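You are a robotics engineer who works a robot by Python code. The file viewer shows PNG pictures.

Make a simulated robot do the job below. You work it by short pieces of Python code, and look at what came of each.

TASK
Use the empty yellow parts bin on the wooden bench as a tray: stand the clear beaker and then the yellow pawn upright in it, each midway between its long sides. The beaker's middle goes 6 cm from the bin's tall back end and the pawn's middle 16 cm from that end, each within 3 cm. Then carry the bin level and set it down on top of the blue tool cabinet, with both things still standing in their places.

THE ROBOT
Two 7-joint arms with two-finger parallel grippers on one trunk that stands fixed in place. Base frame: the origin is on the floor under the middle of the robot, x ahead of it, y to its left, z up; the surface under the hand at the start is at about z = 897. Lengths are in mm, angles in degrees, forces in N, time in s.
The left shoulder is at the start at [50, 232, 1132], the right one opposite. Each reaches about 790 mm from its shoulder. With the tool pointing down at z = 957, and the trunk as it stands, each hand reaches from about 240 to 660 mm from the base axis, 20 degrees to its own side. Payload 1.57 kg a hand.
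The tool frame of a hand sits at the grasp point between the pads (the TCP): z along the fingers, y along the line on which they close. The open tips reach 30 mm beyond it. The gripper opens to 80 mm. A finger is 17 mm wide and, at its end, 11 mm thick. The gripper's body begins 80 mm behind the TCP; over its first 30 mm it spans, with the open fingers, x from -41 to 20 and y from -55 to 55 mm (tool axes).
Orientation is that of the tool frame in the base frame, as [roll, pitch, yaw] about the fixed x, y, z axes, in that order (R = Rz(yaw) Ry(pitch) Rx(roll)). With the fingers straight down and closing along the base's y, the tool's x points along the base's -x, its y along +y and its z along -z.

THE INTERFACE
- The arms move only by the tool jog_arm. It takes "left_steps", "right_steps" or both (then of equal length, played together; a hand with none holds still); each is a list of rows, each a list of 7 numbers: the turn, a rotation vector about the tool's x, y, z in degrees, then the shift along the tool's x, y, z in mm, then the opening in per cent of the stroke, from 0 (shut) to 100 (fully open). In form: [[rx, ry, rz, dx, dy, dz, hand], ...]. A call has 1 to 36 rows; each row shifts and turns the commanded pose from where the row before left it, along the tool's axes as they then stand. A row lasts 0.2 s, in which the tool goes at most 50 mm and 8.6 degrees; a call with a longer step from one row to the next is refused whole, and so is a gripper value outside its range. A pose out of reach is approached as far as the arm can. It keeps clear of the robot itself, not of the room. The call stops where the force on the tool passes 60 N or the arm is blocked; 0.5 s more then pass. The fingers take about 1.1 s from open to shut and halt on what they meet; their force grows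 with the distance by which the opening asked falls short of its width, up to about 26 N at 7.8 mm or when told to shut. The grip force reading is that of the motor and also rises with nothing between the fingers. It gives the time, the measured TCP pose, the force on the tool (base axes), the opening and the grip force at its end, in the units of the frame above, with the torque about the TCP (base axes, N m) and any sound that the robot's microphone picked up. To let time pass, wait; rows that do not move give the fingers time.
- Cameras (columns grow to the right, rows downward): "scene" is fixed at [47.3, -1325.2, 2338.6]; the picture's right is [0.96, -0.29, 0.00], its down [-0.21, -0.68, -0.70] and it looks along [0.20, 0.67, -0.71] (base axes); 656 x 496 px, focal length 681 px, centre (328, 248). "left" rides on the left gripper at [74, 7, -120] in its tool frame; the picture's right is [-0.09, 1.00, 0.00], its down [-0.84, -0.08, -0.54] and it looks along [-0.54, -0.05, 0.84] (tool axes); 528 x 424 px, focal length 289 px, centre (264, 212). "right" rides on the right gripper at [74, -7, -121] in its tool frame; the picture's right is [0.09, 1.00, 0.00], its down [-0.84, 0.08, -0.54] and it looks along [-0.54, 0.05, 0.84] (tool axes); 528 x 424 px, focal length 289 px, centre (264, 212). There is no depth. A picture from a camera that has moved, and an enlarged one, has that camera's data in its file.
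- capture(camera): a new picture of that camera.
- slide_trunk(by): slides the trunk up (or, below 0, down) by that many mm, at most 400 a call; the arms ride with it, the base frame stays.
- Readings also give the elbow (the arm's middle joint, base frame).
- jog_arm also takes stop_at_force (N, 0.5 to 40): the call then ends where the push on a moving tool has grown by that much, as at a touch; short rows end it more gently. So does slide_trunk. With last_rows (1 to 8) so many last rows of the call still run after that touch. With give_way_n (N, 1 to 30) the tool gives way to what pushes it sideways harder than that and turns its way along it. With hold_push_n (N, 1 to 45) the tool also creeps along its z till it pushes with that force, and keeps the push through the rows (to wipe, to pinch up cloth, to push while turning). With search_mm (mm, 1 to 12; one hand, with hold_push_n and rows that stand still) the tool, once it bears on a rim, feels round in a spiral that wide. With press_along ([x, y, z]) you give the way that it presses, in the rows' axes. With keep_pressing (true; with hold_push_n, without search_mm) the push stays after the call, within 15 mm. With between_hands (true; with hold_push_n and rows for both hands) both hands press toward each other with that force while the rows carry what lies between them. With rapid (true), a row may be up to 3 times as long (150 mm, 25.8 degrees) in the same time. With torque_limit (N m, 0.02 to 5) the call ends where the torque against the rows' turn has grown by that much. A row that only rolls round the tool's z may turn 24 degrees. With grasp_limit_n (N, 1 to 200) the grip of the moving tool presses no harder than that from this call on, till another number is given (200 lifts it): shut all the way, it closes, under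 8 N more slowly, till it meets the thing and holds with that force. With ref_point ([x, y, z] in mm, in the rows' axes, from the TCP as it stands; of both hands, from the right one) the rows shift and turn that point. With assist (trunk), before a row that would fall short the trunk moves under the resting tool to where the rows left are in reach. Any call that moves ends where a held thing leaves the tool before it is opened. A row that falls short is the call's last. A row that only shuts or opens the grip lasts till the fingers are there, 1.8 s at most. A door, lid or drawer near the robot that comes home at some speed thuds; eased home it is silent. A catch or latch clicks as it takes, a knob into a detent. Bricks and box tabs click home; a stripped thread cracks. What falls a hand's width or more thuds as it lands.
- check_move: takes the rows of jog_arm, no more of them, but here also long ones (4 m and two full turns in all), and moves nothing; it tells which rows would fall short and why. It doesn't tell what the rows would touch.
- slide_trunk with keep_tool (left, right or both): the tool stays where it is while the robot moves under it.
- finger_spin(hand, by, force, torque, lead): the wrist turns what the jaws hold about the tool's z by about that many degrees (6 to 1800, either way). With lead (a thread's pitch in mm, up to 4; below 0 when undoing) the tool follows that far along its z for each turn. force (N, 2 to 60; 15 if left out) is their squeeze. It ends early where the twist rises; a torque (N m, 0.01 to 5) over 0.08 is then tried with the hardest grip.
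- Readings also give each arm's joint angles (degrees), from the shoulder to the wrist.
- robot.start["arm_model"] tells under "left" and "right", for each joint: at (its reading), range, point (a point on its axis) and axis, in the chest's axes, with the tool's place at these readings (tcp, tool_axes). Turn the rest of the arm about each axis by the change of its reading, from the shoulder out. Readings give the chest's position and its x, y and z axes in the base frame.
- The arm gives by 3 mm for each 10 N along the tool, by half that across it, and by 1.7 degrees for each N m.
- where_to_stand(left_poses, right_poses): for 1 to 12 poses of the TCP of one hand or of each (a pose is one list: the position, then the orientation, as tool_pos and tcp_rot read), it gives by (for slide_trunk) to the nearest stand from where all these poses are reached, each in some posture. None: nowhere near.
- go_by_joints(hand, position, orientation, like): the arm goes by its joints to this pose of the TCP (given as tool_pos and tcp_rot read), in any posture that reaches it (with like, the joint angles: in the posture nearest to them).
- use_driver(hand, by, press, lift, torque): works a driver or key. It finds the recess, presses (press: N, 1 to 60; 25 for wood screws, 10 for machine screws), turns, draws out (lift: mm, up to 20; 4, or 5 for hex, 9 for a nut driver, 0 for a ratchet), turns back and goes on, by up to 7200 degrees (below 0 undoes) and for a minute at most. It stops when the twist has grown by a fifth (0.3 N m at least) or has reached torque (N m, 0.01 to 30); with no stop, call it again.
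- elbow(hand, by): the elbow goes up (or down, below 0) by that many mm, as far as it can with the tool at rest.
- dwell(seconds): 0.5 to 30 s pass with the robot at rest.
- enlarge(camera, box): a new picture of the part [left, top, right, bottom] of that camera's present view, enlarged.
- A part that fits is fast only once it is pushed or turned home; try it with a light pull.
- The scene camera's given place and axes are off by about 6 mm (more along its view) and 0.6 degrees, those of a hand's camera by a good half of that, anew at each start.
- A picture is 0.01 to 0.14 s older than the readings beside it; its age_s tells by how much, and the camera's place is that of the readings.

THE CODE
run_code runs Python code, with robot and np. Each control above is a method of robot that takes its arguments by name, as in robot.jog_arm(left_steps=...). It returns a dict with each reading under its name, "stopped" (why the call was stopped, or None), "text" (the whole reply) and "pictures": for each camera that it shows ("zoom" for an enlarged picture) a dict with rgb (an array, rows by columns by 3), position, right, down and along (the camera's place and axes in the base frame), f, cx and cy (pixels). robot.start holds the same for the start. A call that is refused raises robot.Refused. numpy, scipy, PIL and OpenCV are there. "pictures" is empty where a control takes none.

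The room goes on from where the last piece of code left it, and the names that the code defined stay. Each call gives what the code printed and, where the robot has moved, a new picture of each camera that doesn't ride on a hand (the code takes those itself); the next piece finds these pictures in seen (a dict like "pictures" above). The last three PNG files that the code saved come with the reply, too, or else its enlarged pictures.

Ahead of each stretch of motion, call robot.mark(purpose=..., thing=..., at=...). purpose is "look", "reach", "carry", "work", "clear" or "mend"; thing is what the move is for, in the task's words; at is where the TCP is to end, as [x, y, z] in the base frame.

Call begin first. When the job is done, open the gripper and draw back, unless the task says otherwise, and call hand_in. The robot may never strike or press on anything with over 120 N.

Request:
begin()

```text
The code runs in /workdir/runs/start0.
time_s: 0.0
left_tool_pos: [347.7, -4.1, 1238.3]
left_tcp_rot: [180.0, 0.0, 180.0]
left_contact_force: [-0.2, 0.4, 0.2]
left_moment: [0.01, -0.02, 0.0]
left_opening: 79.9
left_finger_force: 0.1
left_joint angles: [129.5, 5.8, -78.7, 71.2, -54.6, 113.9, -102.7]
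left_elbow: [274.1, 242.5, 1324.8]
right_tool_pos: [267.4, -311.3, 1217.7]
right_tcp_rot: [-180.0, 0.0, -180.0]
right_contact_force: [-0.4, 0.1, -0.5]
right_moment: [-0.01, -0.02, 0.0]
right_opening: 80.0
right_finger_force: 0.0
right_joint angles: [6.2, 128.0, 33.6, 107.2, -38.7, 108.7, -144.0]
right_elbow: [47.4, -456.8, 1324.2]
trunk travel left (down, up): [-300.0, 143.0]
chest position: [-0.2, 0.3, 1131.1]
chest axes: [[1.0, 0.0, 0.0], [0.0, 1.0, 0.0], [0.0, 0.0, 1.0]]
at 0 s; pictures: scene
```

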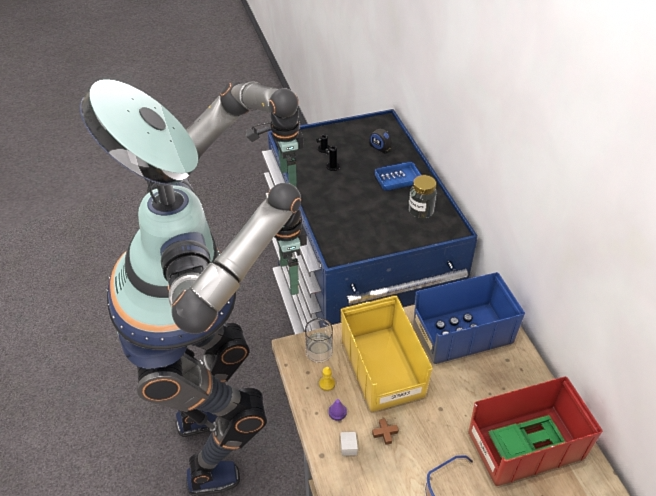

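```python
import json
from PIL import Image
print({k:v for k,v in robot.start.items() if k not in('pictures','text')})
print(robot.start['pictures'].keys())
s=robot.start['pictures']['scene']
print({k:v for k,v in s.items() if k!='rgb'})
def save(p,n): Image.fromarray(np.asarray(p['rgb']).astype('uint8')).save(n)
z=robot.enlarge(camera='scene',box=[280,280,450,440]); save(z['pictures']['zoom'],'z1.png'); print({k:v for k,v in z['pictures']['zoom'].items() if k!='rgb'}, z['pictures']['zoom']['rgb'].shape)
L0=robot.capture(camera='left')['pictures']['left']; save(L0,'l0.png')
R0=robot.capture(camera='right')['pictures']['right']; save(R0,'r0.png')
print({k:v for k,v in R0.items() if k!='rgb'})
```

```text
{'stopped': None, 'time_s': 0.0, 'left_tool_pos': [347.7, -4.1, 1238.3], 'left_tcp_rot': [180.0, 0.0, 180.0], 'left_contact_force': [-0.2, 0.4, 0.2], 'left_moment': [0.01, -0.02, 0.0], 'left_opening': 79.9, 'left_finger_force': 0.1, 'left_joint angles': [129.5, 5.8, -78.7, 71.2, -54.6, 113.9, -102.7], 'left_elbow': [274.1, 242.5, 1324.8], 'right_tool_pos': [267.4, -311.3, 1217.7], 'right_tcp_rot': [-180.0, 0.0, -180.0], 'right_contact_force': [-0.4, 0.1, -0.5], 'right_moment': [-0.01, -0.02, 0.0], 'right_opening': 80.0, 'right_finger_force': 0.0, 'right_joint angles': [6.2, 128.0, 33.6, 107.2, -38.7, 108.7, -144.0], 'right_elbow': [47.4, -456.8, 1324.2], 'trunk travel left (down, up)': [-300.0, 143.0], 'chest position': [-0.2, 0.3, 1131.1], 'chest axes': [[1.0, 0.0, 0.0], [0.0, 1.0, 0.0], [0.0, 0.0, 1.0]], 'arm_model': {'left': {'at': [129.47, 5.78, -78.73, 71.22, -54.57, 113.92, -102.74], 'range': [[-66.0, 170.0], [-23.0, 147.0], [-147.0, 147.0], [2.0, 144.0], [-164.0, 164.0], [-115.0, 115.0], [-172.0, 172.0]], 'point': [[50.0, 167.7, 0.0], [50.0, 232.1, 0.0], [117.9, 241.0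, 55.9], [275.2, 242.3, 190.5], [308.5, 169.1, 238.1], [347.6, -3.6, 316.8], [347.6, -3.6, 261.8]], 'axis': [[0.0, -1.0, 0.0], [-0.6356, 0.0, 0.772], [-0.7681, -0.1008, -0.6324], [0.6386, -0.1945, -0.7446], [-0.2018, 0.8914, -0.4059], [0.9753, 0.2209, 0.0001], [-0.0002, 0.0004, 1.0]], 'slides': [False, False, False, False, False, False, False], 'tcp': [347.7, -3.7, 106.8], 'tool_axes': [[-1.0, -0.0003, -0.0002], [-0.0003, 1.0, -0.0004], [0.0002, -0.0004, -1.0]]}, 'right': {'at': [6.22, 127.97, 33.56, 107.16, -38.75, 108.66, -143.95], 'range': [[-66.0, 170.0], [-23.0, 147.0], [-147.0, 147.0], [2.0, 144.0], [-164.0, 164.0], [-115.0, 115.0], [-172.0, 172.0]], 'point': [[50.0, -167.7, 0.0], [50.0, -232.1, 0.0], [44.1, -301.7, 54.0], [46.0, -457.5, 190.6], [119.2, -419.7, 234.5], [267.6, -311.6, 296.5], [267.6, -311.6, 241.5]], 'axis': [[0.0, -1.0, 0.0], [-0.9941, 0.0, -0.1084], [-0.0667, -0.7884, 0.6116], [-0.6208, 0.5126, 0.5931], [0.766, 0.5576, 0.3199], [-0.5885, 0.8085, 0.0001], [-0.0001, 0.0001, -1.0]], 'slides': [False, False, False, False, False, False, False], 'tcp': [267.6, -311.6, 86.5], 'tool_axes': [[-1.0, -0.0001, 0.0001], [-0.0001, 1.0, 0.0001], [-0.0001, 0.0001, -1.0]]}}}
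dict_keys(['scene', 'right', 'left'])
{'position': array([   47.3, -1325.2,  2338.6]), 'right': array([ 0.9566, -0.2913,  0.    ]), 'down': array([-0.2079, -0.683 , -0.7002]), 'along': array([ 0.2039,  0.6699, -0.7139]), 'f': 681.4, 'cx': 328.0, 'cy': 248.0, 'age_s': 0.114}
{'position': array([   47.3, -1325.2,  2338.6]), 'right': array([ 0.9566, -0.2913,  0.    ]), 'down': array([-0.2079, -0.683 , -0.7002]), 'along': array([ 0.2039,  0.6699, -0.7139]), 'f': 2112.3, 'cx': 213.3, 'cy': -99.2, 'age_s': 0.114} (496, 656, 3)
{'position': array([ 193.1, -318.3, 1339.2]), 'right': array([-9.160e-02,  9.958e-01, -5.000e-04]), 'down': array([0.8364, 0.0772, 0.5427]), 'along': array([ 0.5404,  0.0492, -0.8399]), 'f': 289.1, 'cx': 264.0, 'cy': 212.0, 'age_s': 0.105}
at 0 s; pictures: z1.png, l0.png, r0.png
```

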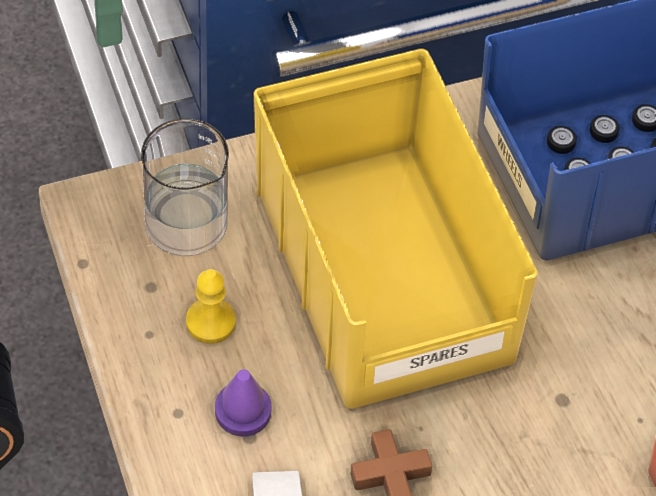

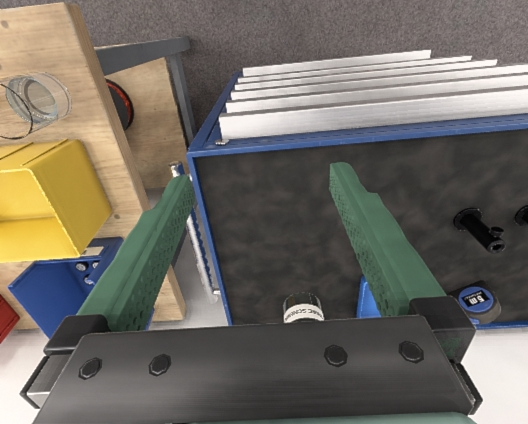

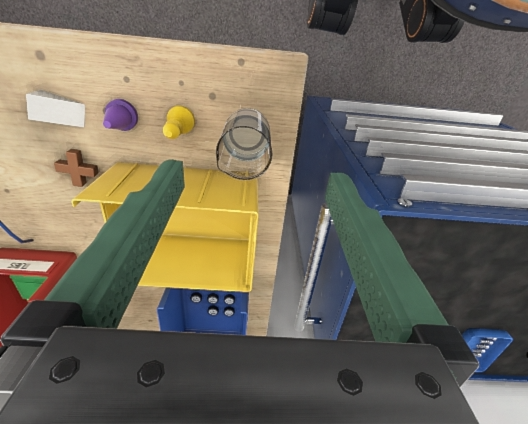

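```python
P={}
def zoom(cam,box,n):
    p=robot.enlarge(camera=cam,box=box)['pictures']['zoom']; P[n]=p; save(p,n+'.png'); print(n,p['rgb'].shape,p['f'],p['cx'],p['cy']); return p
P['z1']=z['pictures']['zoom']; P['l0']=L0; P['r0']=R0; P['s0']=s
zoom('scene',[280,305,390,400],'z2')
zoom('right',[140,80,300,208],'z3')
zoom('right',[50,140,290,330],'z4')
```

```text
z2 (496, 656, 3) 3557.5 291.5 -297.6
z3 (424, 528, 3) 954.1 409.2 436.4
z4 (424, 528, 3) 636.1 470.8 161.4
at 0 s; pictures: z2.png, z3.png, z4.png
```

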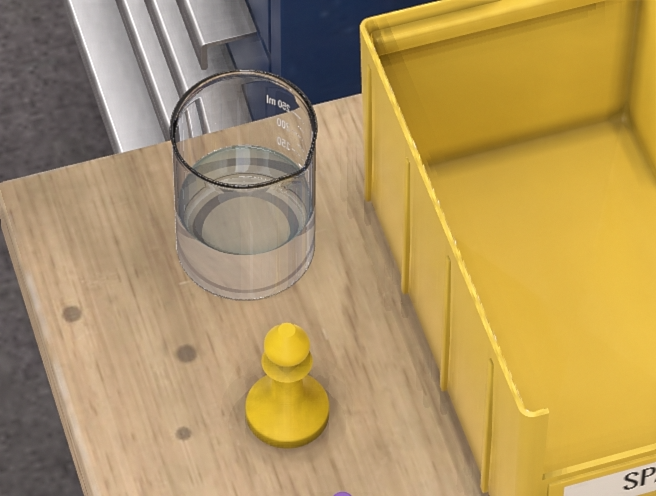

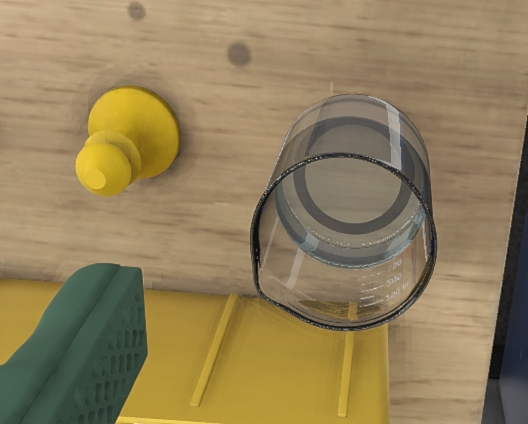

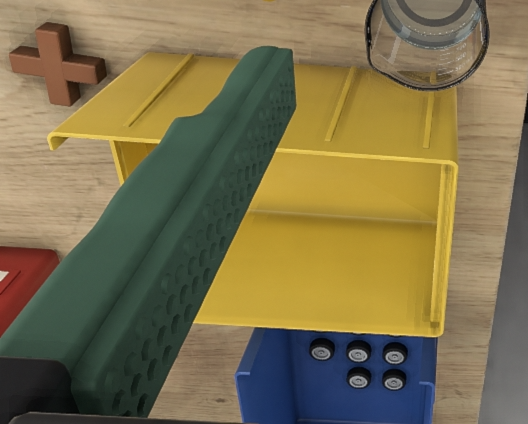

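```python
zoom('scene',[250,90,500,320],'z5')
zoom('left',[0,50,220,290],'z6')
zoom('scene',[325,285,455,420],'z7')
```

```text
z5 (496, 656, 3) 1469.4 226.6 340.7
z6 (424, 528, 3) 510.8 466.4 286.2
z7 (496, 656, 3) 2503.4 100.2 -135.9
at 0 s; pictures: z5.png, z6.png, z7.png
```

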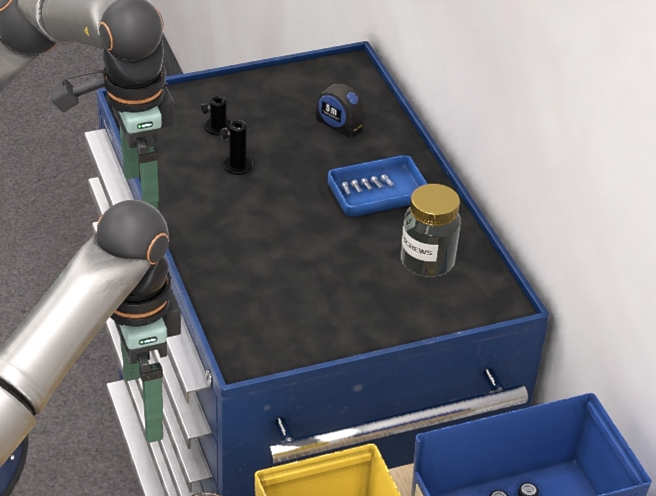

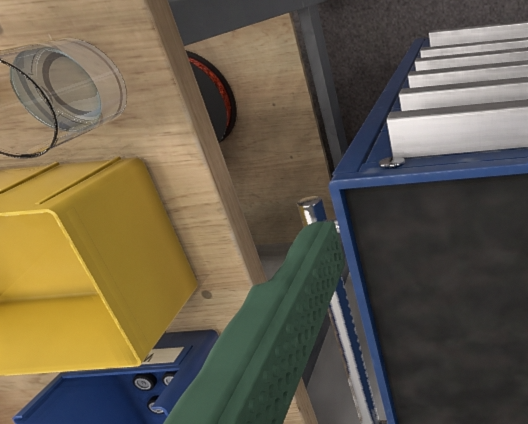

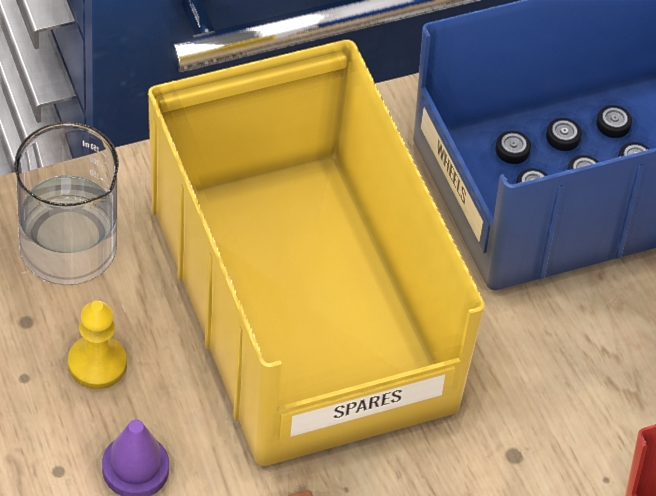

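```python
def ray(n,u,v):
    p=P[n] if isinstance(n,str) else n
    d=np.array(p['along'])+np.array(p['right'])*(u-p['cx'])/p['f']+np.array(p['down'])*(v-p['cy'])/p['f']
    return np.array(p['position'],float),d/np.linalg.norm(d)
def tri(*obs):
    A=np.zeros((3,3));b=np.zeros(3);rs=[ray(*o) for o in obs]
    for o,d in rs:
        M=np.eye(3)-np.outer(d,d);A+=M;b+=M@o
    x=np.linalg.solve(A,b)
    return x.round(1),[round(float(np.linalg.norm(np.cross(x-o,d))),1) for o,d in rs]
def onz(n,u,v,z):
    o,d=ray(n,u,v); return (o+d*(z-o[2])/d[2]).round(1)
def proj(n,X):
    p=P[n] if isinstance(n,str) else n
    d=np.array(X,float)-p['position']; w=d@p['along']
    return np.array([p['cx']+p['f']*(d@p['right'])/w,p['cy']+p['f']*(d@p['down'])/w])
print('BL top',tri(('z7',151,90),('z4',457,163),('z6',52,211)), tri(('z4',457,163),('z6',52,211)))
print('BR top',tri(('z7',354,42),('z4',443,335),('z6',140,369)),tri(('z4',443,335),('z6',140,369)))
print('FL top',tri(('z7',262,364),('z4',49,137)))
print('FL bot',tri(('z7',262,465),('z4',146,54)))
print('BL bot',tri(('z7',156,213),('z6',142,158)))
print('pawn top',tri(('z2',287,328),('z3',98,180)))
print('pawn base',tri(('z2',287,408),('z3',134,133)))
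print('beaker rim',tri(('z2',244,128),('z3',344,241)))
print('bench corner',tri(('z1',40,187),('r0',307,54),('l0',77,3)))
print('knot',tri(('z2',186,353),('z3',238,54)))
print('knot',tri(('z2',183,433),('z3',136,11)))
print('cab corner near',tri(('z5',220,388),('z6',332,181),('r0',380,209)))
for nm,a in dict(FRb=('z7',460,412),BRb=('z6',198,287),BLb=('z6',142,158),FLb=('z4',146,54),FLb2=('z7',262,465)).items(): print(nm,onz(*a,897))
```

```text
BL top (array([ 396.9, -306.4, 1024.2]), [3.6, 1.6, 3.1]) (array([ 400.4, -307.9, 1021.3]), [0.7, 0.7])
BR top (array([ 543.1, -306. , 1026.2]), [3.9, 0.3, 4.2]) (array([ 547. , -306.5, 1024.9]), [1.9, 1.9])
FL top (array([ 392.7, -536.8, 1033. ]), [2.6, 2.6])
FL bot (array([ 397.7, -535.9,  910.2]), [0.8, 0.8])
BL bot (array([ 400.8, -312.9,  894.1]), [4.0, 4.0])
pawn top (array([ 319.5, -428.1,  974.4]), [1.4, 1.4])
pawn base (array([ 319. , -429.5,  910.9]), [1.4, 1.4])
beaker rim (array([ 326.9, -330.8,  999.1]), [0.4, 0.4])
bench corner (array([ 223.5, -248.7,  881.9]), [5.3, 7.5, 5.1])
knot (array([ 282.3, -383.9,  907.4]), [1.3, 1.3])
knot (array([ 269.1, -426.3,  907.2]), [1.4, 1.4])
cab corner near (array([ 410.5, -119.5,  969.6]), [4.8, 5.2, 2.7])
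FRb [ 539.2 -529.6  897. ]
BRb [ 546.9 -313.4  897. ]
BLb [ 404.1 -311.5  897. ]
FLb [ 404.9 -542.6  897. ]
FLb2 [ 400.1 -529.   897. ]
at 0 s; pictures: none, as the robot has not moved
```

```python
zoom('scene',[265,235,335,300],'z8')
zoom('left',[170,100,528,340],'z9')
zoom('right',[270,70,528,400],'z10')
```

```text
z8 (496, 656, 3) 5199.4 541.7 99.2
z9 (424, 528, 3) 426.4 138.6 200.2
z10 (424, 528, 3) 371.5 188.8 182.4
at 0 s; pictures: z8.png, z9.png, z10.png
```

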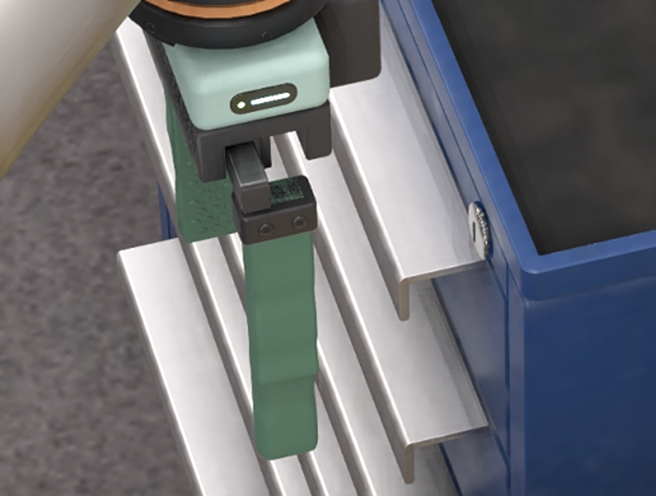

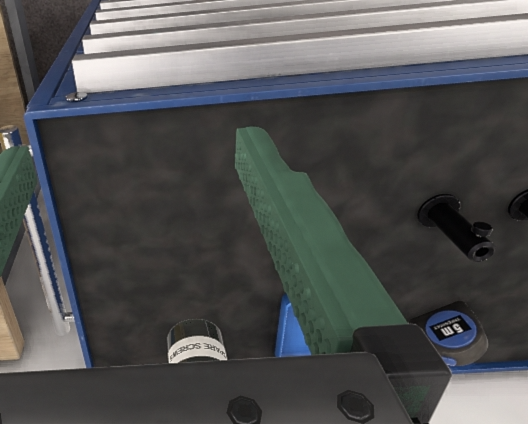

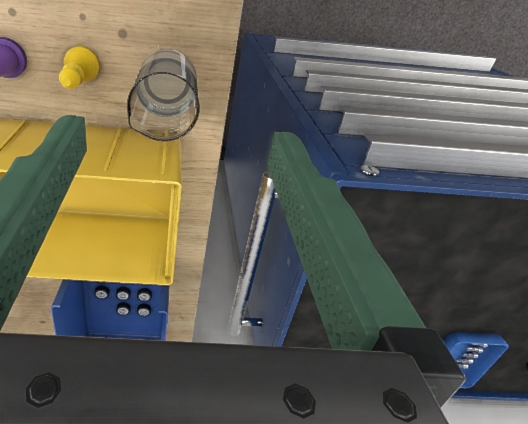

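```python
from scipy.spatial.transform import Rotation as Rot
from scipy.optimize import least_squares
camof={'s0':'S','z1':'S','z2':'S','z5':'S','z7':'S','z8':'S','r0':'R','z3':'R','z4':'R','z10':'R','l0':'L','z6':'L','z9':'L'}
feats={
'BLt':[('z7',151,90),('z4',457,163),('z6',52,211)],
'BRt':[('z7',354,42),('z4',443,335),('z6',140,369)],
'FLt':[('z7',262,364),('z4',49,137)],
'pawntop':[('z2',287,328),('z3',98,180)],
'rim':[('z2',244,128),('z3',344,241)],
'k1':[('z2',186,353),('z3',238,54)],
'k2':[('z2',183,433),('z3',136,11)],
'k3':[('z2',71,313),('r0',241,62)],
'bc':[('z1',40,187),('r0',307,54)],
'cab':[('z8',525,272),('z6',332,181),('z10',336,183)],
'lock':[('z8',481,232),('z6',392,163),('z10',370,171)],
'post1b':[('z5',238,165),('z9',440,210)],
'post1t':[('z5',238,124),('z9',481,252)],
'cone':[('z7',136,423),('r0',108,124)],
}
onbench={'k1','k2','k3','bc'}
fixed=[(np.array([267.4,-311.3-45.5,1217.7-30]),('z8',288,448))]
names=list(feats)
def adj(p,v):
    Rm=Rot.from_rotvec(np.radians(v[:3])).as_matrix(); q=dict(p)
    for k in('right','down','along'): q[k]=Rm@np.array(p[k])
    q['position']=np.array(p['position'])+v[3:]; return q
def res(x):
    c={'S':x[:6],'R':x[6:12],'L':x[12:18]}; r=[]
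    r+=list(x[:3]/0.5)+list(x[3:6]/6)+list(x[6:9]/0.3)+list(x[9:12]/2.5)+list(x[12:15]/0.3)+list(x[15:18]/2.5)
    for i,n in enumerate(names):
        X=x[18+3*i:21+3*i]
        for (im,u,v) in feats[n]:
            sc=P[im]['f']/(681.4 if camof[im]=='S' else 289.1)
            r+=list((proj(adj(P[im],c[camof[im]]),X)-[u,v])/(sc*0.6))
        if n in onbench: r.append((X[2]-897)/1.5)
    for X,(im,u,v) in fixed:
        sc=P[im]['f']/681.4
        r+=list((proj(adj(P[im],c[camof[im]]),X)-[u,v])/(sc*1.0))
    return np.array(r)
x0=np.concatenate([np.zeros(18)]+[tri(*feats[n])[0] for n in names])
sol=least_squares(res,x0); x=sol.x
print(x[:18].round(2).reshape(3,6), np.abs(sol.fun).max(), np.sqrt((sol.fun**2).mean()))
for i,n in enumerate(names): print(n,x[18+3*i:21+3*i].round(1))
cal={'S':x[:6],'R':x[6:12],'L':x[12:18]}
Q={n:adj(P[n],cal[camof[n]]) for n in camof}
zc=x[18+3*names.index('post1b')+2]
print('cabinet corners',[onz(Q['z5'],u,v,972) for u,v in[(220,388),(548,316),(367,42),(98,90)]])
print('jar',onz(Q['z5'],428,258,965),'tray',[onz(Q['z5'],u,v,975) for u,v in[(329,171),(346,210),(411,156)]],'post',onz(Q['z5'],238,165,965))
print('ribs',[onz(Q['z4'],u,v,900) for u,v in[(190,57),(353,68),(433,73)]])
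print('bottoms',onz(Q['z4'],146,54,897),onz(Q['z7'],262,465,897),onz(Q['z7'],460,412,897),onz(Q['z6'],198,287,897),onz(Q['z6'],142,158,897))
```

```text
[[-0.06 -0.16 -0.06 -2.34 -4.22  7.69]
 [ 0.17 -0.1  -0.02  0.66  2.64 -3.89]
 [ 0.28  0.27  0.12 -0.38  0.15 -1.42]] 2.024546251636077 0.6624209889425334
BLt [ 398.9 -304.1 1020.3]
BRt [ 546.  -303.6 1022.1]
FLt [ 397.7 -534.9 1026.5]
pawntop [ 323.4 -425.2  967.3]
rim [ 330.4 -327.1  991.9]
k1 [ 286.3 -380.5  897.7]
k2 [ 272.8 -423.4  897.8]
k3 [ 239.  -341.5  897.5]
bc [ 221.9 -254.5  897. ]
cab [ 415.8 -117.9  965.1]
lock [411.1 -70.4 942.3]
post1b [570.5 316.1 961.8]
post1t [ 566.4  307.9 1040.3]
cone [ 322.5 -509.5  952.1]
cabinet corners [array([ 409.8, -120.1,  972. ]), array([ 865.9, -122.1,  972. ]), array([862.3, 546. , 972. ]), array([410.1, 544.2, 972. ])]
jar [760.3  37.5 965. ] tray [array([688.4, 246.4, 975. ]), array([681.8, 156.2, 975. ]), array([817.5, 244.3, 975. ])] post [567.9 310.4 965. ]
ribs [array([ 402.3, -503.3,  900. ]), array([ 400.3, -383.9,  900. ]), array([ 399. , -324.3,  900. ])]
bottoms [ 404.2 -536.6  897. ] [ 404.4 -530.9  897. ] [ 544.4 -531.5  897. ] [ 542.6 -307.6  897. ] [ 401.3 -306.5  897. ]
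at 0 s; pictures: none, as the robot has not moved
```

```python
from scipy.spatial.transform import Slerp
from scipy.interpolate import CubicSpline, PchipInterpolator
def Rrpy(r): return Rot.from_euler('xyz',r,degrees=True)
cmd={h:[np.array(robot.start[h+'_tool_pos'],float),Rrpy(robot.start[h+'_tcp_rot'])] for h in('left','right')}
grip={'left':100,'right':100}
last=robot.start
RG=Rot.from_matrix(np.array([[0,1,0],[1,0,0],[0,0,-1]],float).T)  # tool x=+Y, y=+X, z=-Z
def ease(n):
    t=np.arange(1,n+1)/n; return t-np.sin(2*np.pi*t)/(2*np.pi)*0.85
def rows_from(h,poses,grips):
    p,R=cmd[h]; rows=[]
    for (q,S),g in zip(poses,grips):
        rows.append([float(v) for v in list((R.inv()*S).as_rotvec(degrees=True))+list(R.inv().apply(q-p))+[g]]); p,R=q,S
    return rows
def line(h,pos,R=None,n=10):
    p0,R0_=cmd[h]; R=R0_ if R is None else R
    sl=Slerp([0,1],Rot.concatenate([R0_,R])); e=np.clip(ease(n),0,1)
    return [(p0+(np.array(pos,float)-p0)*t,sl(t)) for t in e]
def show(r,hs=('right',)):
    for h in hs: print(h,{k[len(h)+1:]:v for k,v in r.items() if k.startswith(h+'_')})
    print('t',r.get('time_s'),'stopped',r.get('stopped'),'chest',r.get('chest position'))
    extra=[k for k in r if not k.startswith(('left_','right_')) and k not in('stopped','time_s','text','pictures','chest position','chest axes','trunk travel left (down, up)')]
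    for k in extra: print(k,r[k])
def run(h,poses,g=None,**kw):
    global last
    gs=g if isinstance(g,(list,np.ndarray)) else [grip[h] if g is None else g]*len(poses)
    rows=rows_from(h,poses,gs)
    r=robot.jog_arm(**{h+'_steps':rows},**kw); last=r; grip[h]=gs[-1]
    if r['stopped']: cmd[h]=[np.array(r[h+'_tool_pos'],float),Rrpy(r[h+'_tcp_rot'])]
    else: cmd[h]=[poses[-1][0],poses[-1][1]]
    show(r,(h,)); return r
def cap(cam,n):
    p=robot.capture(camera=cam)['pictures'][cam]; P[n]=p; save(p,n+'.png'); return p
ps=line('right',[328,-329,1062],RG,n=20)
rows=rows_from('right',ps,[100]*20)
print(np.abs(np.array(rows)).max(0))
c=robot.check_move(right_steps=rows); print(c['text'])
print(RG.as_euler('xyz',degrees=True))
e=list(RG.as_euler('xyz',degrees=True))
print(robot.where_to_stand(right_poses=[[328,-329,965]+e,[472,-364,975]+e,[322,-427,945]+e,[472,-464,950]+e,[400,-403,975]+e,[450,50,1045]+e,[450,50,1100]+e])['text'])
```

```text
[5.05925537e-16 5.05925537e-16 8.26239103e+00 5.43032793e+00
 3.56027476e+00 1.42939365e+01 1.00000000e+02]
every row is in reach
[180.   0.  90.]
by: 100.0
at 0 s; pictures: scene
```

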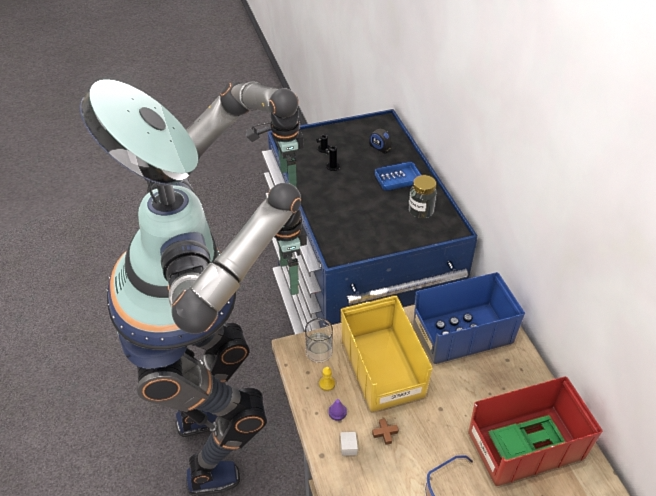

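```python
W=[[328,-329,1062],[328,-329,965],[328,-329,1115],[472,-364,1115],[472,-364,975],[472,-364,1065],[322,-427,1065],[322,-427,945],[322,-427,1095],[472,-464,1095],[472,-464,950],[472,-464,1065],[400,-403,1065],[400,-403,975],[400,-403,1090],[450,50,1090],[450,50,1045],[450,50,1140]]
for w in W: print(w,robot.where_to_stand(right_poses=[w+e])['text'])
c=robot.check_move(right_steps=rows_from('right',[(np.array(w,float),RG) for w in W],[100]*len(W))); print(c['text'])
```

```text
[328, -329, 1062] by: 0.0
[328, -329, 965] by: 0.0
[328, -329, 1115] by: 0.0
[472, -364, 1115] by: 100.0
[472, -364, 975] by: 0.0
[472, -364, 1065] by: 0.0
[322, -427, 1065] by: 0.0
[322, -427, 945] by: 0.0
[322, -427, 1095] by: 0.0
[472, -464, 1095] by: 100.0
[472, -464, 950] by: 0.0
[472, -464, 1065] by: 100.0
[400, -403, 1065] by: 0.0
[400, -403, 975] by: 0.0
[400, -403, 1090] by: 0.0
[450, 50, 1090] by: 100.0
[450, 50, 1045] by: 100.0
[450, 50, 1140] by: 100.0
right hand would fall short: row 16, 17, 18 (row 16: joint 2 at its end (1 is at the shoulder); short by 191.0 mm and 0.0 degrees; the last pose is in reach with the trunk moved by 50.0 mm; with assist the robot looks for a place from which the rows are in reach)
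at 0 s; pictures: scene
```

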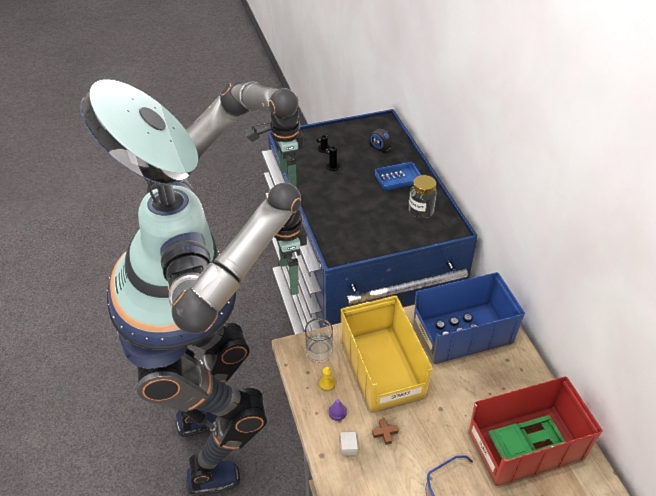

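```python
AM=robot.start['arm_model']
def fk(h,q,chest=np.array([-0.2,0.3,1131.1]),pts=False):
    m=AM[h]; R=np.eye(3); t=np.zeros(3); out=[]
    for i in range(7):
        a=np.array(m['axis'][i],float); a/=np.linalg.norm(a); p=np.array(m['point'][i],float)
        out.append(R@p+t+chest)
        Ri=Rot.from_rotvec(a*np.radians(q[i]-m['at'][i])).as_matrix()
        t=R@(p-Ri@p)+t; R=R@Ri
    X=R@np.array(m['tcp'])+t+chest; T=R@np.array(m['tool_axes']).T
    return (X,T,out) if pts else (X,T)
rng=np.array(AM['right']['range'])
def ik(h,pos,R,q0,dz=0,wreg=0.0):
    ch=np.array([-0.2,0.3,1131.1+dz]); rg=np.array(AM[h]['range'])
    def f(q):
        X,T=fk(h,q,ch)
        return np.concatenate([X-pos,3*(Rot.from_matrix(T)*R.inv()).as_rotvec(degrees=True),wreg*(q-q0)])
    s_=least_squares(f,np.clip(q0,rg[:,0]+.1,rg[:,1]-.1),bounds=(rg[:,0],rg[:,1]))
    return s_.x,np.linalg.norm(s_.fun[:6])
def best(h,pos,R,q0,dz):
    from scipy.optimize import minimize
    ch=np.array([-0.2,0.3,1131.1+dz]); rg=np.array(AM[h]['range'])
    q,err=ik(h,np.array(pos,float),R,np.array(q0,float),dz,0.001)
    if err>1: return q.round(0),'fail %.0f'%err
    def eq(z):
        X,T=fk(h,z[:7],ch); return np.concatenate([(X-pos)/10,(Rot.from_matrix(T)*R.inv()).as_rotvec(degrees=True)/3])
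    s_=minimize(lambda z:-z[7],np.r_[q,0],constraints=[{'type':'eq','fun':eq},{'type':'ineq','fun':lambda z:np.r_[z[:7]-rg[:,0]-z[7],rg[:,1]-z[:7]-z[7]]}],method='SLSQP',options={'maxiter':80})
    return s_.x[:7].round(0),'margin %.0f'%s_.x[7],fk(h,s_.x[:7],ch,True)[2][3].round(0)
qA=np.array(AM['right']['at']); qB=np.array([110,30,-70,70,-50,100,-20.])
print(fk('right',qB)[0], fk('right',qB*[1,1,-1,1,-1,1,1])[0])
for dz in(0,100,140):
    print('dz',dz)
    for w in([328,-329,1062],[328,-329,965],[472,-364,1115],[472,-464,1095],[400,-403,975],[450,50,1045],[450,50,1140]):
        print(w,'A',best('right',w,RG,qA+[0,0,0,0,0,0,90],dz))
        print(w,'   B',best('right',w,RG,qB,dz))
```

```text
[ 443.40964686  -83.72865944 1222.31942627] [ 134.6344315  -653.17659948 1109.86841754]
dz 0
[328, -329, 1062] A (array([ -8., 119.,  23., 119., -59.,  87., -53.]), 'margin 25', array([  89., -486., 1276.]))
[328, -329, 1062]    B (array([ 153.,   72., -131.,  119.,  -66.,   99.,  -47.]), 'margin 16', array([ 111., -507., 1220.]))
[328, -329, 965] A (array([-19., 114.,  18., 126., -73.,  75., -48.]), 'margin 18', array([ 108., -498., 1245.]))
[328, -329, 965]    B (array([ 95.,  80., -85., 126., -84.,  97., -44.]), 'margin 18', array([ 118., -519., 1138.]))
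[472, -364, 1115] A (array([-45., 131.,  55.,  75., -63.,  99., -70.]), 'margin 16', array([ 203., -442., 1270.]))
[472, -364, 1115]    B (array([ 138.,   47., -129.,   75.,  -61.,   97.,  -71.]), 'margin 18', array([ 200., -438., 1279.]))
[472, -464, 1095] A (array([-42., 128.,  42.,  64., -62.,  96., -88.]), 'margin 19', array([ 189., -455., 1265.]))
[472, -464, 1095]    B (array([ 135.,   54., -131.,   64.,  -67.,   99.,  -87.]), 'margin 16', array([ 191., -460., 1253.]))
[400, -403, 975] A (array([-33., 114.,  29., 103., -72.,  80., -67.]), 'margin 33', array([ 134., -497., 1229.]))
[400, -403, 975]    B (array([ 126.,   74., -122.,  103.,  -80.,   90.,  -64.]), 'margin 25', array([ 135., -510., 1180.]))
[450, 50, 1045] A (array([-66., 147.,  81., 108., -71.,  61., -17.]), 'fail 110')
[450, 50, 1045]    B (array([111.,  -1., -95.,  67., -69.,  93., -22.]), 'margin 22', array([ 326., -206., 1233.]))
[450, 50, 1140] A (array([-62., 147.,  90., 102., -66.,  70., -18.]), 'fail 117')
[450, 50, 1140]    B (array([ 126.,   -6., -103.,   53.,  -52.,   98.,  -32.]), 'margin 17', array([ 289., -180., 1296.]))
dz 100
[328, -329, 1062] A (array([-19., 114.,  18., 126., -73.,  74., -48.]), 'margin 18', array([ 109., -498., 1344.]))
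[328, -329, 1062]    B (array([ 94.,  81., -86., 126., -84.,  97., -44.]), 'margin 18', array([ 118., -519., 1238.]))
[328, -329, 965] A (array([-39., 115.,  17., 126., -88.,  59., -43.]), 'margin 18', array([ 147., -496., 1320.]))
[328, -329, 965]    B (array([ 84.,  80., -96., 126., -98.,  81., -44.]), 'margin 18', array([ 119., -519., 1222.]))
[472, -364, 1115] A (array([-47., 128.,  44.,  86., -64.,  83., -68.]), 'margin 19', array([ 202., -454., 1352.]))
[472, -364, 1115]    B (array([ 124.,   56., -121.,   86.,  -72.,   89.,  -65.]), 'margin 26', array([ 205., -466., 1323.]))
[472, -464, 1095] A (array([-45., 126.,  31.,  74., -60.,  80., -86.]), 'margin 21', array([ 189., -465., 1347.]))
[472, -464, 1095]    B (array([ 121.,   62., -122.,   74.,  -75.,   90.,  -82.]), 'margin 25', array([ 187., -484., 1300.]))
[400, -403, 975] A (array([-41., 122.,  14., 103., -70.,  56., -67.]), 'margin 25', array([ 172., -478., 1340.]))
[400, -403, 975]    B (array([ 100.,   75., -111.,  103.,  -90.,   79.,  -63.]), 'margin 36', array([ 142., -512., 1240.]))
[450, 50, 1045] A (array([-66., 147.,  67., 112., -77.,  47., -16.]), 'fail 120')
[450, 50, 1045]    B (array([ 93.,   1., -90.,  73., -87.,  91., -18.]), 'margin 24', array([ 344., -215., 1249.]))
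[450, 50, 1140] A (array([-66., 147.,  80., 108., -72.,  61., -17.]), 'fail 110')
[450, 50, 1140]    B (array([110.,  -1., -95.,  68., -70.,  93., -22.]), 'margin 22', array([ 327., -207., 1329.]))
dz 140
[328, -329, 1062] A (array([-26., 114.,  17., 127., -79.,  68., -46.]), 'margin 17', array([ 122., -499., 1374.]))
[328, -329, 1062]    B (array([ 90.,  81., -90., 127., -90.,  90., -44.]), 'margin 17', array([ 115., -520., 1271.]))
[328, -329, 965] A (array([-45., 125.,  11., 123., -89.,  45., -39.]), 'margin 21', array([ 185., -472., 1377.]))
[328, -329, 965]    B (array([  80.,   78., -100.,  123., -103.,   75.,  -43.]), 'margin 21', array([ 127., -516., 1254.]))
[472, -364, 1115] A (array([-49., 130.,  38.,  88., -63.,  75., -68.]), 'margin 17', array([ 208., -451., 1390.]))
[472, -364, 1115]    B (array([ 117.,   58., -118.,   88.,  -76.,   86.,  -64.]), 'margin 29', array([ 208., -471., 1340.]))
[472, -464, 1095] A (array([-47., 128.,  24.,  75., -57.,  71., -87.]), 'margin 19', array([ 198., -460., 1386.]))
[472, -464, 1095]    B (array([ 113.,   64., -118.,   75.,  -78.,   86.,  -81.]), 'margin 29', array([ 188., -488., 1321.]))
[400, -403, 975] A (array([-48., 129.,   9., 101., -66.,  45., -69.]), 'margin 18', array([ 201., -460., 1382.]))
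[400, -403, 975]    B (array([  90.,   74., -106.,  101.,  -93.,   74.,  -63.]), 'margin 41', array([ 148., -510., 1265.]))
[450, 50, 1045] A (array([-66., 147.,  61., 114., -80.,  41., -15.]), 'fail 129')
[450, 50, 1045]    B (array([ 88.,   1., -90.,  73., -92.,  89., -18.]), 'margin 24', array([ 344., -215., 1259.]))
[450, 50, 1140] A (array([-66., 147.,  75., 110., -74.,  55., -16.]), 'fail 112')
[450, 50, 1140]    B (array([103.,   0., -92.,  71., -77.,  92., -19.]), 'margin 23', array([ 337., -212., 1336.]))
at 0 s; pictures: none, as the robot has not moved
```

```python
np.set_printoptions(suppress=True,linewidth=160)
for hz in(1075,1100):
  for q0 in([153,72,-131,119,-66,99,-47],[130,78,-110,119,-70,105,-47],[160,65,-140,119,-66,95,-47]):
    q,err=ik('right',np.array([328,-329,hz]),RG,np.array(q0,float),0,0.02)
    print(hz,q.round(0),round(err,2))
    for t in np.linspace(0,1,9):
        X,T,o=fk('right',qA+(q-qA)*t,pts=True)
        print('   ',X.round(0),'tilt',np.degrees(np.arccos(-T[2,2])).round(0),'elbow',o[3].round(0))
```

```text
1075 [ 154.   71. -130.  118.  -64.  100.  -47.] 0.0
    [ 267. -311. 1218.] tilt 0.0 elbow [  46. -457. 1322.]
    [ 254. -364. 1200.] tilt 8.0 elbow [   3. -482. 1280.]
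    [ 250. -393. 1167.] tilt 16.0 elbow [ -15. -503. 1229.]
    [ 259. -395. 1130.] tilt 22.0 elbow [  -7. -517. 1182.]
    [ 278. -377. 1101.] tilt 26.0 elbow [  20. -525. 1150.]
    [ 298. -350. 1083.] tilt 25.0 elbow [  56. -527. 1139.]
    [ 314. -325. 1073.] tilt 20.0 elbow [  90. -523. 1152.]
    [ 324. -315. 1071.] tilt 11.0 elbow [ 111. -516. 1183.]
code10:9: RuntimeWarning: invalid value encountered in arccos
  print('   ',X.round(0),'tilt',np.degrees(np.arccos(-T[2,2])).round(0),'elbow',o[3].round(0))
    [ 328. -329. 1075.] tilt nan elbow [ 111. -505. 1225.]
1075 [ 134.   74. -107.  118.  -67.  107.  -44.] 0.0
    [ 267. -311. 1218.] tilt 0.0 elbow [  46. -457. 1322.]
    [ 255. -361. 1202.] tilt 6.0 elbow [   8. -481. 1284.]
    [ 249. -392. 1173.] tilt 12.0 elbow [  -9. -500. 1239.]
    [ 253. -401. 1139.] tilt 17.0 elbow [  -7. -514. 1195.]
    [ 268. -392. 1109.] tilt 21.0 elbow [  13. -523. 1161.]
    [ 286. -372. 1088.] tilt 21.0 elbow [  45. -527. 1143.]
    [ 304. -349. 1076.] tilt 17.0 elbow [  80. -525. 1144.]
    [ 318. -332. 1072.] tilt 10.0 elbow [ 109. -519. 1163.]
    [ 328. -329. 1075.] tilt nan elbow [ 126. -510. 1196.]
1075 [ 161.   68. -140.  118.  -62.   97.  -49.] 0.0
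    [ 267. -311. 1218.] tilt 0.0 elbow [  46. -457. 1322.]
    [ 254. -365. 1198.] tilt 9.0 elbow [   1. -484. 1278.]
    [ 251. -391. 1164.] tilt 18.0 elbow [ -15. -504. 1224.]
    [ 263. -390. 1126.] tilt 25.0 elbow [  -5. -518. 1176.]
    [ 284. -367. 1098.] tilt 28.0 elbow [  26. -526. 1146.]
    [ 304. -335. 1081.] tilt 27.0 elbow [  65. -527. 1140.]
    [ 318. -311. 1073.] tilt 21.0 elbow [  98. -522. 1159.]
    [ 327. -306. 1070.] tilt 11.0 elbow [ 113. -513. 1196.]
    [ 328. -329. 1075.] tilt nan elbow [ 104. -500. 1242.]
1100 [ 155.   69. -129.  115.  -61.  103.  -48.] 0.0
    [ 267. -311. 1218.] tilt 0.0 elbow [  46. -457. 1322.]
    [ 253. -364. 1202.] tilt 8.0 elbow [   3. -483. 1279.]
    [ 248. -392. 1171.] tilt 17.0 elbow [ -14. -504. 1227.]
    [ 258. -394. 1137.] tilt 24.0 elbow [  -5. -518. 1180.]
    [ 277. -376. 1111.] tilt 27.0 elbow [  24. -525. 1149.]
    [ 298. -348. 1096.] tilt 26.0 elbow [  62. -527. 1141.]
    [ 314. -324. 1090.] tilt 21.0 elbow [  96. -522. 1157.]
    [ 324. -315. 1091.] tilt 12.0 elbow [ 115. -513. 1192.]
    [ 328. -329. 1100.] tilt nan elbow [ 112. -501. 1236.]
1100 [ 136.   72. -105.  115.  -65.  110.  -44.] 0.0
    [ 267. -311. 1218.] tilt 0.0 elbow [  46. -457. 1322.]
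    [ 254. -361. 1204.] tilt 7.0 elbow [   8. -481. 1283.]
    [ 247. -391. 1177.] tilt 13.0 elbow [  -9. -501. 1237.]
    [ 252. -400. 1145.] tilt 19.0 elbow [  -5. -515. 1193.]
    [ 267. -391. 1118.] tilt 22.0 elbow [  18. -524. 1159.]
    [ 286. -371. 1100.] tilt 22.0 elbow [  51. -527. 1143.]
    [ 305. -348. 1092.] tilt 18.0 elbow [  86. -524. 1147.]
    [ 319. -332. 1092.] tilt 11.0 elbow [ 115. -517. 1169.]
    [ 328. -329. 1100.] tilt nan elbow [ 129. -506. 1206.]
1100 [ 163.   66. -138.  115.  -59.  100.  -50.] 0.0
    [ 267. -311. 1218.] tilt 0.0 elbow [  46. -457. 1322.]
    [ 253. -364. 1201.] tilt 9.0 elbow [   1. -484. 1276.]
    [ 250. -391. 1168.] tilt 19.0 elbow [ -14. -505. 1222.]
    [ 263. -389. 1133.] tilt 26.0 elbow [  -2. -519. 1174.]
    [ 284. -366. 1108.] tilt 30.0 elbow [  31. -526. 1145.]
    [ 304. -334. 1095.] tilt 28.0 elbow [  71. -526. 1142.]
    [ 319. -310. 1090.] tilt 22.0 elbow [ 103. -520. 1164.]
    [ 327. -306. 1091.] tilt 12.0 elbow [ 117. -510. 1205.]
    [ 328. -329. 1100.] tilt nan elbow [ 103. -496. 1252.]
at 0 s; pictures: none, as the robot has not moved
```

```python
robot.mark(purpose='reach',thing='clear beaker',at=[328,-329,965])
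r=robot.go_by_joints(hand='right',position=[328,-329,1080],orientation=[180,0,90],like=[146,72,-121,118,-65,102,-46]); last=r
show(r); print(r['text'])
cmd['right']=[np.array([328,-329,1080.]),RG]
p=cap('right','r1'); print({k:v for k,v in p.items() if k!='rgb'})
POSE={'r1':(np.array(r['right_tool_pos']),Rrpy(r['right_tcp_rot']))}
```

```text
right {'tool_pos': [326.8, -329.5, 1080.4], 'tcp_rot': [-179.9, 0.0, 89.7], 'contact_force': [0.2, 0.2, 0.0], 'moment': [-0.01, 0.01, -0.02], 'opening': 80.0, 'finger_force': 0.0, 'joint angles': [144.4, 72.5, -118.4, 117.7, -65.3, 104.2, -45.4], 'elbow': [117.1, -509.3, 1215.9]}
t 5.1 stopped None chest [0.9, 1.3, 1132.3]
time_s: 5.1
left_tool_pos: [347.7, -4.0, 1238.2]
left_tcp_rot: [180.0, 0.0, 180.0]
left_contact_force: [0.0, 0.0, 0.0]
left_moment: [0.0, -0.02, 0.0]
left_opening: 79.9
left_finger_force: 0.0
left_joint angles: [129.4, 5.9, -78.8, 71.5, -54.5, 113.7, -102.7]
left_elbow: [276.7, 245.5, 1323.8]
right_tool_pos: [326.8, -329.5, 1080.4]
right_tcp_rot: [-179.9, 0.0, 89.7]
right_contact_force: [0.2, 0.2, 0.0]
right_moment: [-0.01, 0.01, -0.02]
right_opening: 80.0
right_finger_force: 0.0
right_joint angles: [144.4, 72.5, -118.4, 117.7, -65.3, 104.2, -45.4]
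right_elbow: [117.1, -509.3, 1215.9]
trunk travel left (down, up): [-300.0, 143.0]
chest position: [0.9, 1.3, 1132.3]
chest axes: [[1.0, 0.0, 0.0], [0.0, 1.0, -0.0001], [0.0, 0.0001, 1.0]]
{'position': array([ 321.5, -254.7, 1203.2]), 'right': array([ 0.9963,  0.0868, -0.0023]), 'down': array([ 0.0742, -0.8374,  0.5416]), 'along': array([ 0.0452, -0.5397, -0.8406]), 'f': 289.1, 'cx': 264.0, 'cy': 212.0, 'age_s': 0.095}
at 5 s; pictures: scene, r1.png
```

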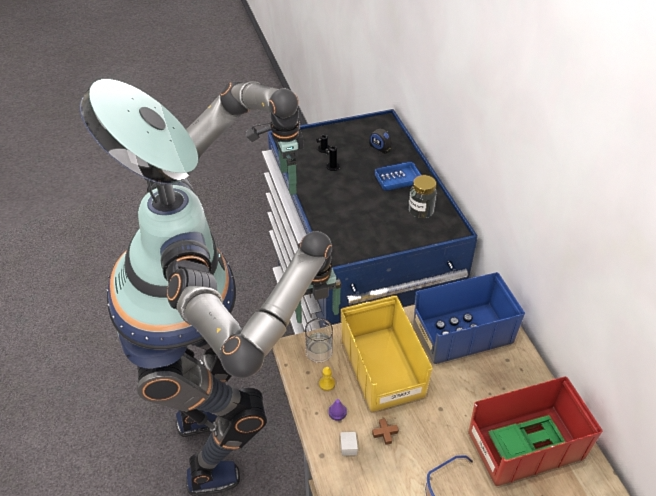

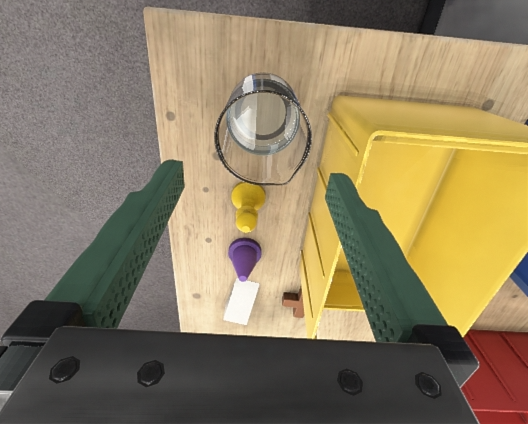

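```python
zoom('right',[180,60,350,196],'y1')
zoom('right',[160,150,360,310],'y2')
zoom('right',[290,80,528,345],'y3')
```

```text
y1 (424, 528, 3) 898.0 260.9 472.9
y2 (424, 528, 3) 763.3 274.6 164.5
y3 (424, 528, 3) 462.6 105.6 211.2
at 5 s; pictures: y1.png, y2.png, y3.png
```

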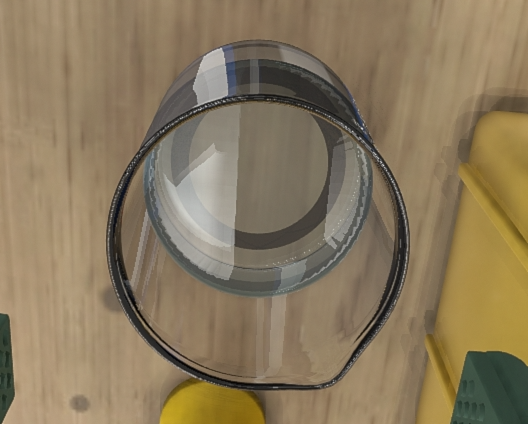

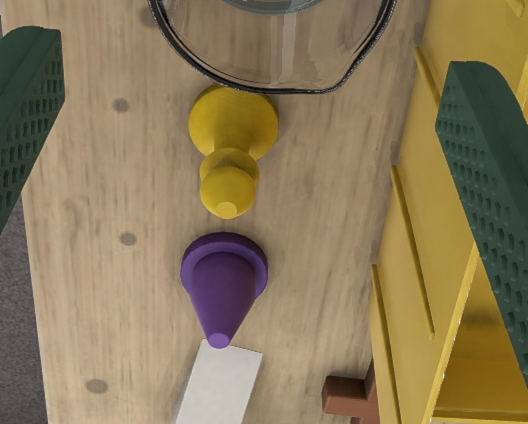

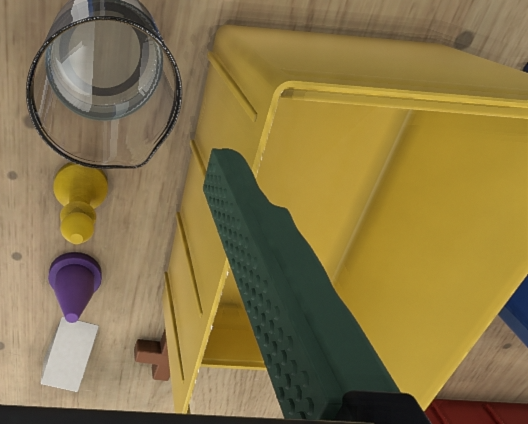

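```python
POSE['r0']=(np.array(robot.start['right_tool_pos']),Rrpy(robot.start['right_tcp_rot']))
viewof={'r0':'r0','z3':'r0','z4':'r0','z10':'r0','r1':'r1','y1':'r1','y2':'r1','y3':'r1'}
for n in('r1','y1','y2','y3'): camof[n]='R'
def camq(n,c):
    if camof[n]=='R':
        T=POSE[viewof[n]][1]; v=c['R']; return adj(P[n],np.r_[T.apply(v[:3]),T.apply(v[3:])])
    return adj(P[n],c[camof[n]])
feats['pawntop']=[('z2',287,328),('z3',98,180),('y2',227,209)]
feats['k1']=[('z2',186,353),('z3',238,54),('y1',116,297)]
feats['k2']=[('z2',183,433),('z3',136,11),('y2',121,105),('y1',80,403)]
feats['k3']=[('z2',71,313),('r0',241,62),('r1',171,116)]
feats['k4']=[('z1',178,413),('r0',126,79),('y2',128,239)]
feats['k5']=[('z6',207,294),('y3',464,39)]
feats['bc']=[('z1',40,187),('r0',307,54),('r1',145,8)]
feats['cone']=[('z7',136,423),('r0',108,124),('y2',218,341)]
feats['BLt']=[('z7',151,90),('z4',457,163),('z6',52,211),('y3',280,84)]
feats['FLt']=[('z7',262,364),('z4',49,137),('y3',187,413)]
feats.pop('rim',None)
onbench={'k1','k2','k3','k4','k5','bc'}
names=list(feats)
rimpts={'y1':[(258,94),(108,250),(410,250),(145,146),(372,143),(128,322),(185,371),(200,105),(320,106),(402,200),(116,200),(402,288)],
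        'z3':[(345,152),(251,240),(437,250),(345,331),(278,177),(410,178),(410,308)]}
def res(x):
    c={'S':x[:6],'R':x[6:12],'L':x[12:18]}; r=[]
    r+=list(x[:3]/0.5)+list(x[3:6]/6)+list(x[6:9]/0.3)+list(x[9:12]/2.5)+list(x[12:15]/0.3)+list(x[15:18]/2.5)
    C={n:camq(n,c) for n in camof}
    for i,n in enumerate(names):
        X=x[22+3*i:25+3*i]
        for (im,u,v) in feats[n]:
            sc=P[im]['f']/(681.4 if camof[im]=='S' else 289.1)
            r+=list((proj(C[im],X)-[u,v])/(sc*0.6))
        if n in onbench: r.append((X[2]-897)/1.5)
    for X,(im,u,v) in fixed:
        r+=list((proj(C[im],X)-[u,v])/(P[im]['f']/681.4*1.0))
    for im,pts in rimpts.items():
        for u,v in pts:
            o,d=ray(C[im],u,v); X=o+d*(x[20]-o[2])/d[2]; r.append((np.hypot(*(X[:2]-x[18:20]))-x[21])/0.6)
    return np.array(r)
x0=np.concatenate([np.zeros(18),[328,-329,992,35]]+[tri(*feats[n])[0] for n in names])
sol=least_squares(res,x0,loss='soft_l1'); x=sol.x
print(x[:18].round(2).reshape(3,6), np.abs(sol.fun).max(), np.sqrt((sol.fun**2).mean()))
print('rim',x[18:22].round(1))
for i,n in enumerate(names): print(n,x[22+3*i:25+3*i].round(1))
cal={'S':x[:6],'R':x[6:12],'L':x[12:18]}
Q={n:camq(n,cal) for n in camof}
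# fingertips in tool frame
T=POSE['r1']
for u,v in[(62,29),(64,100),(451,62),(436,130)]:
    o,d=ray(Q['y2'],u,v); o=T[1].inv().apply(o-T[0]); d=T[1].inv().apply(d); print('tip',(o+d*(30-o[2])/d[2]).round(1))
    o,d=ray(P['y2'],u,v); o=T[1].inv().apply(o-T[0]); d=T[1].inv().apply(d); print('   raw',(o+d*(30-o[2])/d[2]).round(1))
print('pawn base',onz(Q['y2'],189,125,903),onz(Q['y2'],279,125,903),'head',onz(Q['y2'],200,192,955),onz(Q['y2'],256,192,955))
print('spout',onz(Q['y1'],335,385,x[20]))
print('ribs',[onz(Q['y3'],u,v,901) for u,v in[(210,55),(193,141),(179,213),(167,273)]])
print('wall top',[onz(Q['y3'],u,v,1022) for u,v in[(272,100),(256,163),(224,272),(198,365),(300,81),(520,97)]])
```

```text
[[ 0.03  0.03 -0.21 -1.29 -3.3   4.07]
 [-0.43 -0.16  0.11  0.39  2.13  6.75]
 [ 0.27  0.2   0.07 -2.55  0.45 -1.38]] 16.144812959728547 1.6178639193272455
rim [ 330.2 -325.9  992.    35.4]
BLt [ 396.5 -304.2 1020.3]
BRt [ 544.  -304.1 1021.4]
FLt [ 402.  -529.  1012.7]
pawntop [ 321.5 -423.7  966.9]
k1 [ 284.7 -378.5  897.3]
k2 [ 271.1 -421.5  897.8]
k3 [ 237.9 -339.9  897.4]
bc [ 222.8 -251.5  894.8]
cab [ 414.1 -117.9  964.2]
lock [409.7 -70.4 942.6]
post1b [571.4 318.5 959.1]
post1t [ 568.1  311.4 1036.9]
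cone [ 320.8 -507.8  951.8]
k4 [ 272.8 -496.7  898.1]
k5 [ 552.8 -301.9  897.5]
tip [  9.9 -40.5  30. ]
   raw [  6.8 -45.3  30. ]
tip [ -6.6 -41.   30. ]
   raw [-10.4 -45.9  30. ]
tip [ 9.6 40.4 30. ]
   raw [ 6.9 39.1 30. ]
tip [-7.  40.6 30. ]
   raw [-10.4  39.4  30. ]
pawn base [ 301.7 -426.3  903. ] [ 341.4 -423.   903. ] head [ 310.5 -425.3  955. ] [ 332.1 -423.6  955. ]
spout [ 352.5 -358.3  992. ]
ribs [array([ 396.6, -323.9,  901. ]), array([ 396.9, -382.5,  901. ]), array([ 397.4, -442.3,  901. ]), array([ 397.7, -502.4,  901. ])]
wall top [array([ 394.3, -310.3, 1022. ]), array([ 395.3, -337.7, 1022. ]), array([ 395.3, -397.9, 1022. ]), array([ 395.9, -467.6, 1022. ]), array([ 402.9, -302.1, 1022. ]), array([ 490.4, -301.1, 1022. ])]
at 5 s; pictures: none, as the robot has not moved
```

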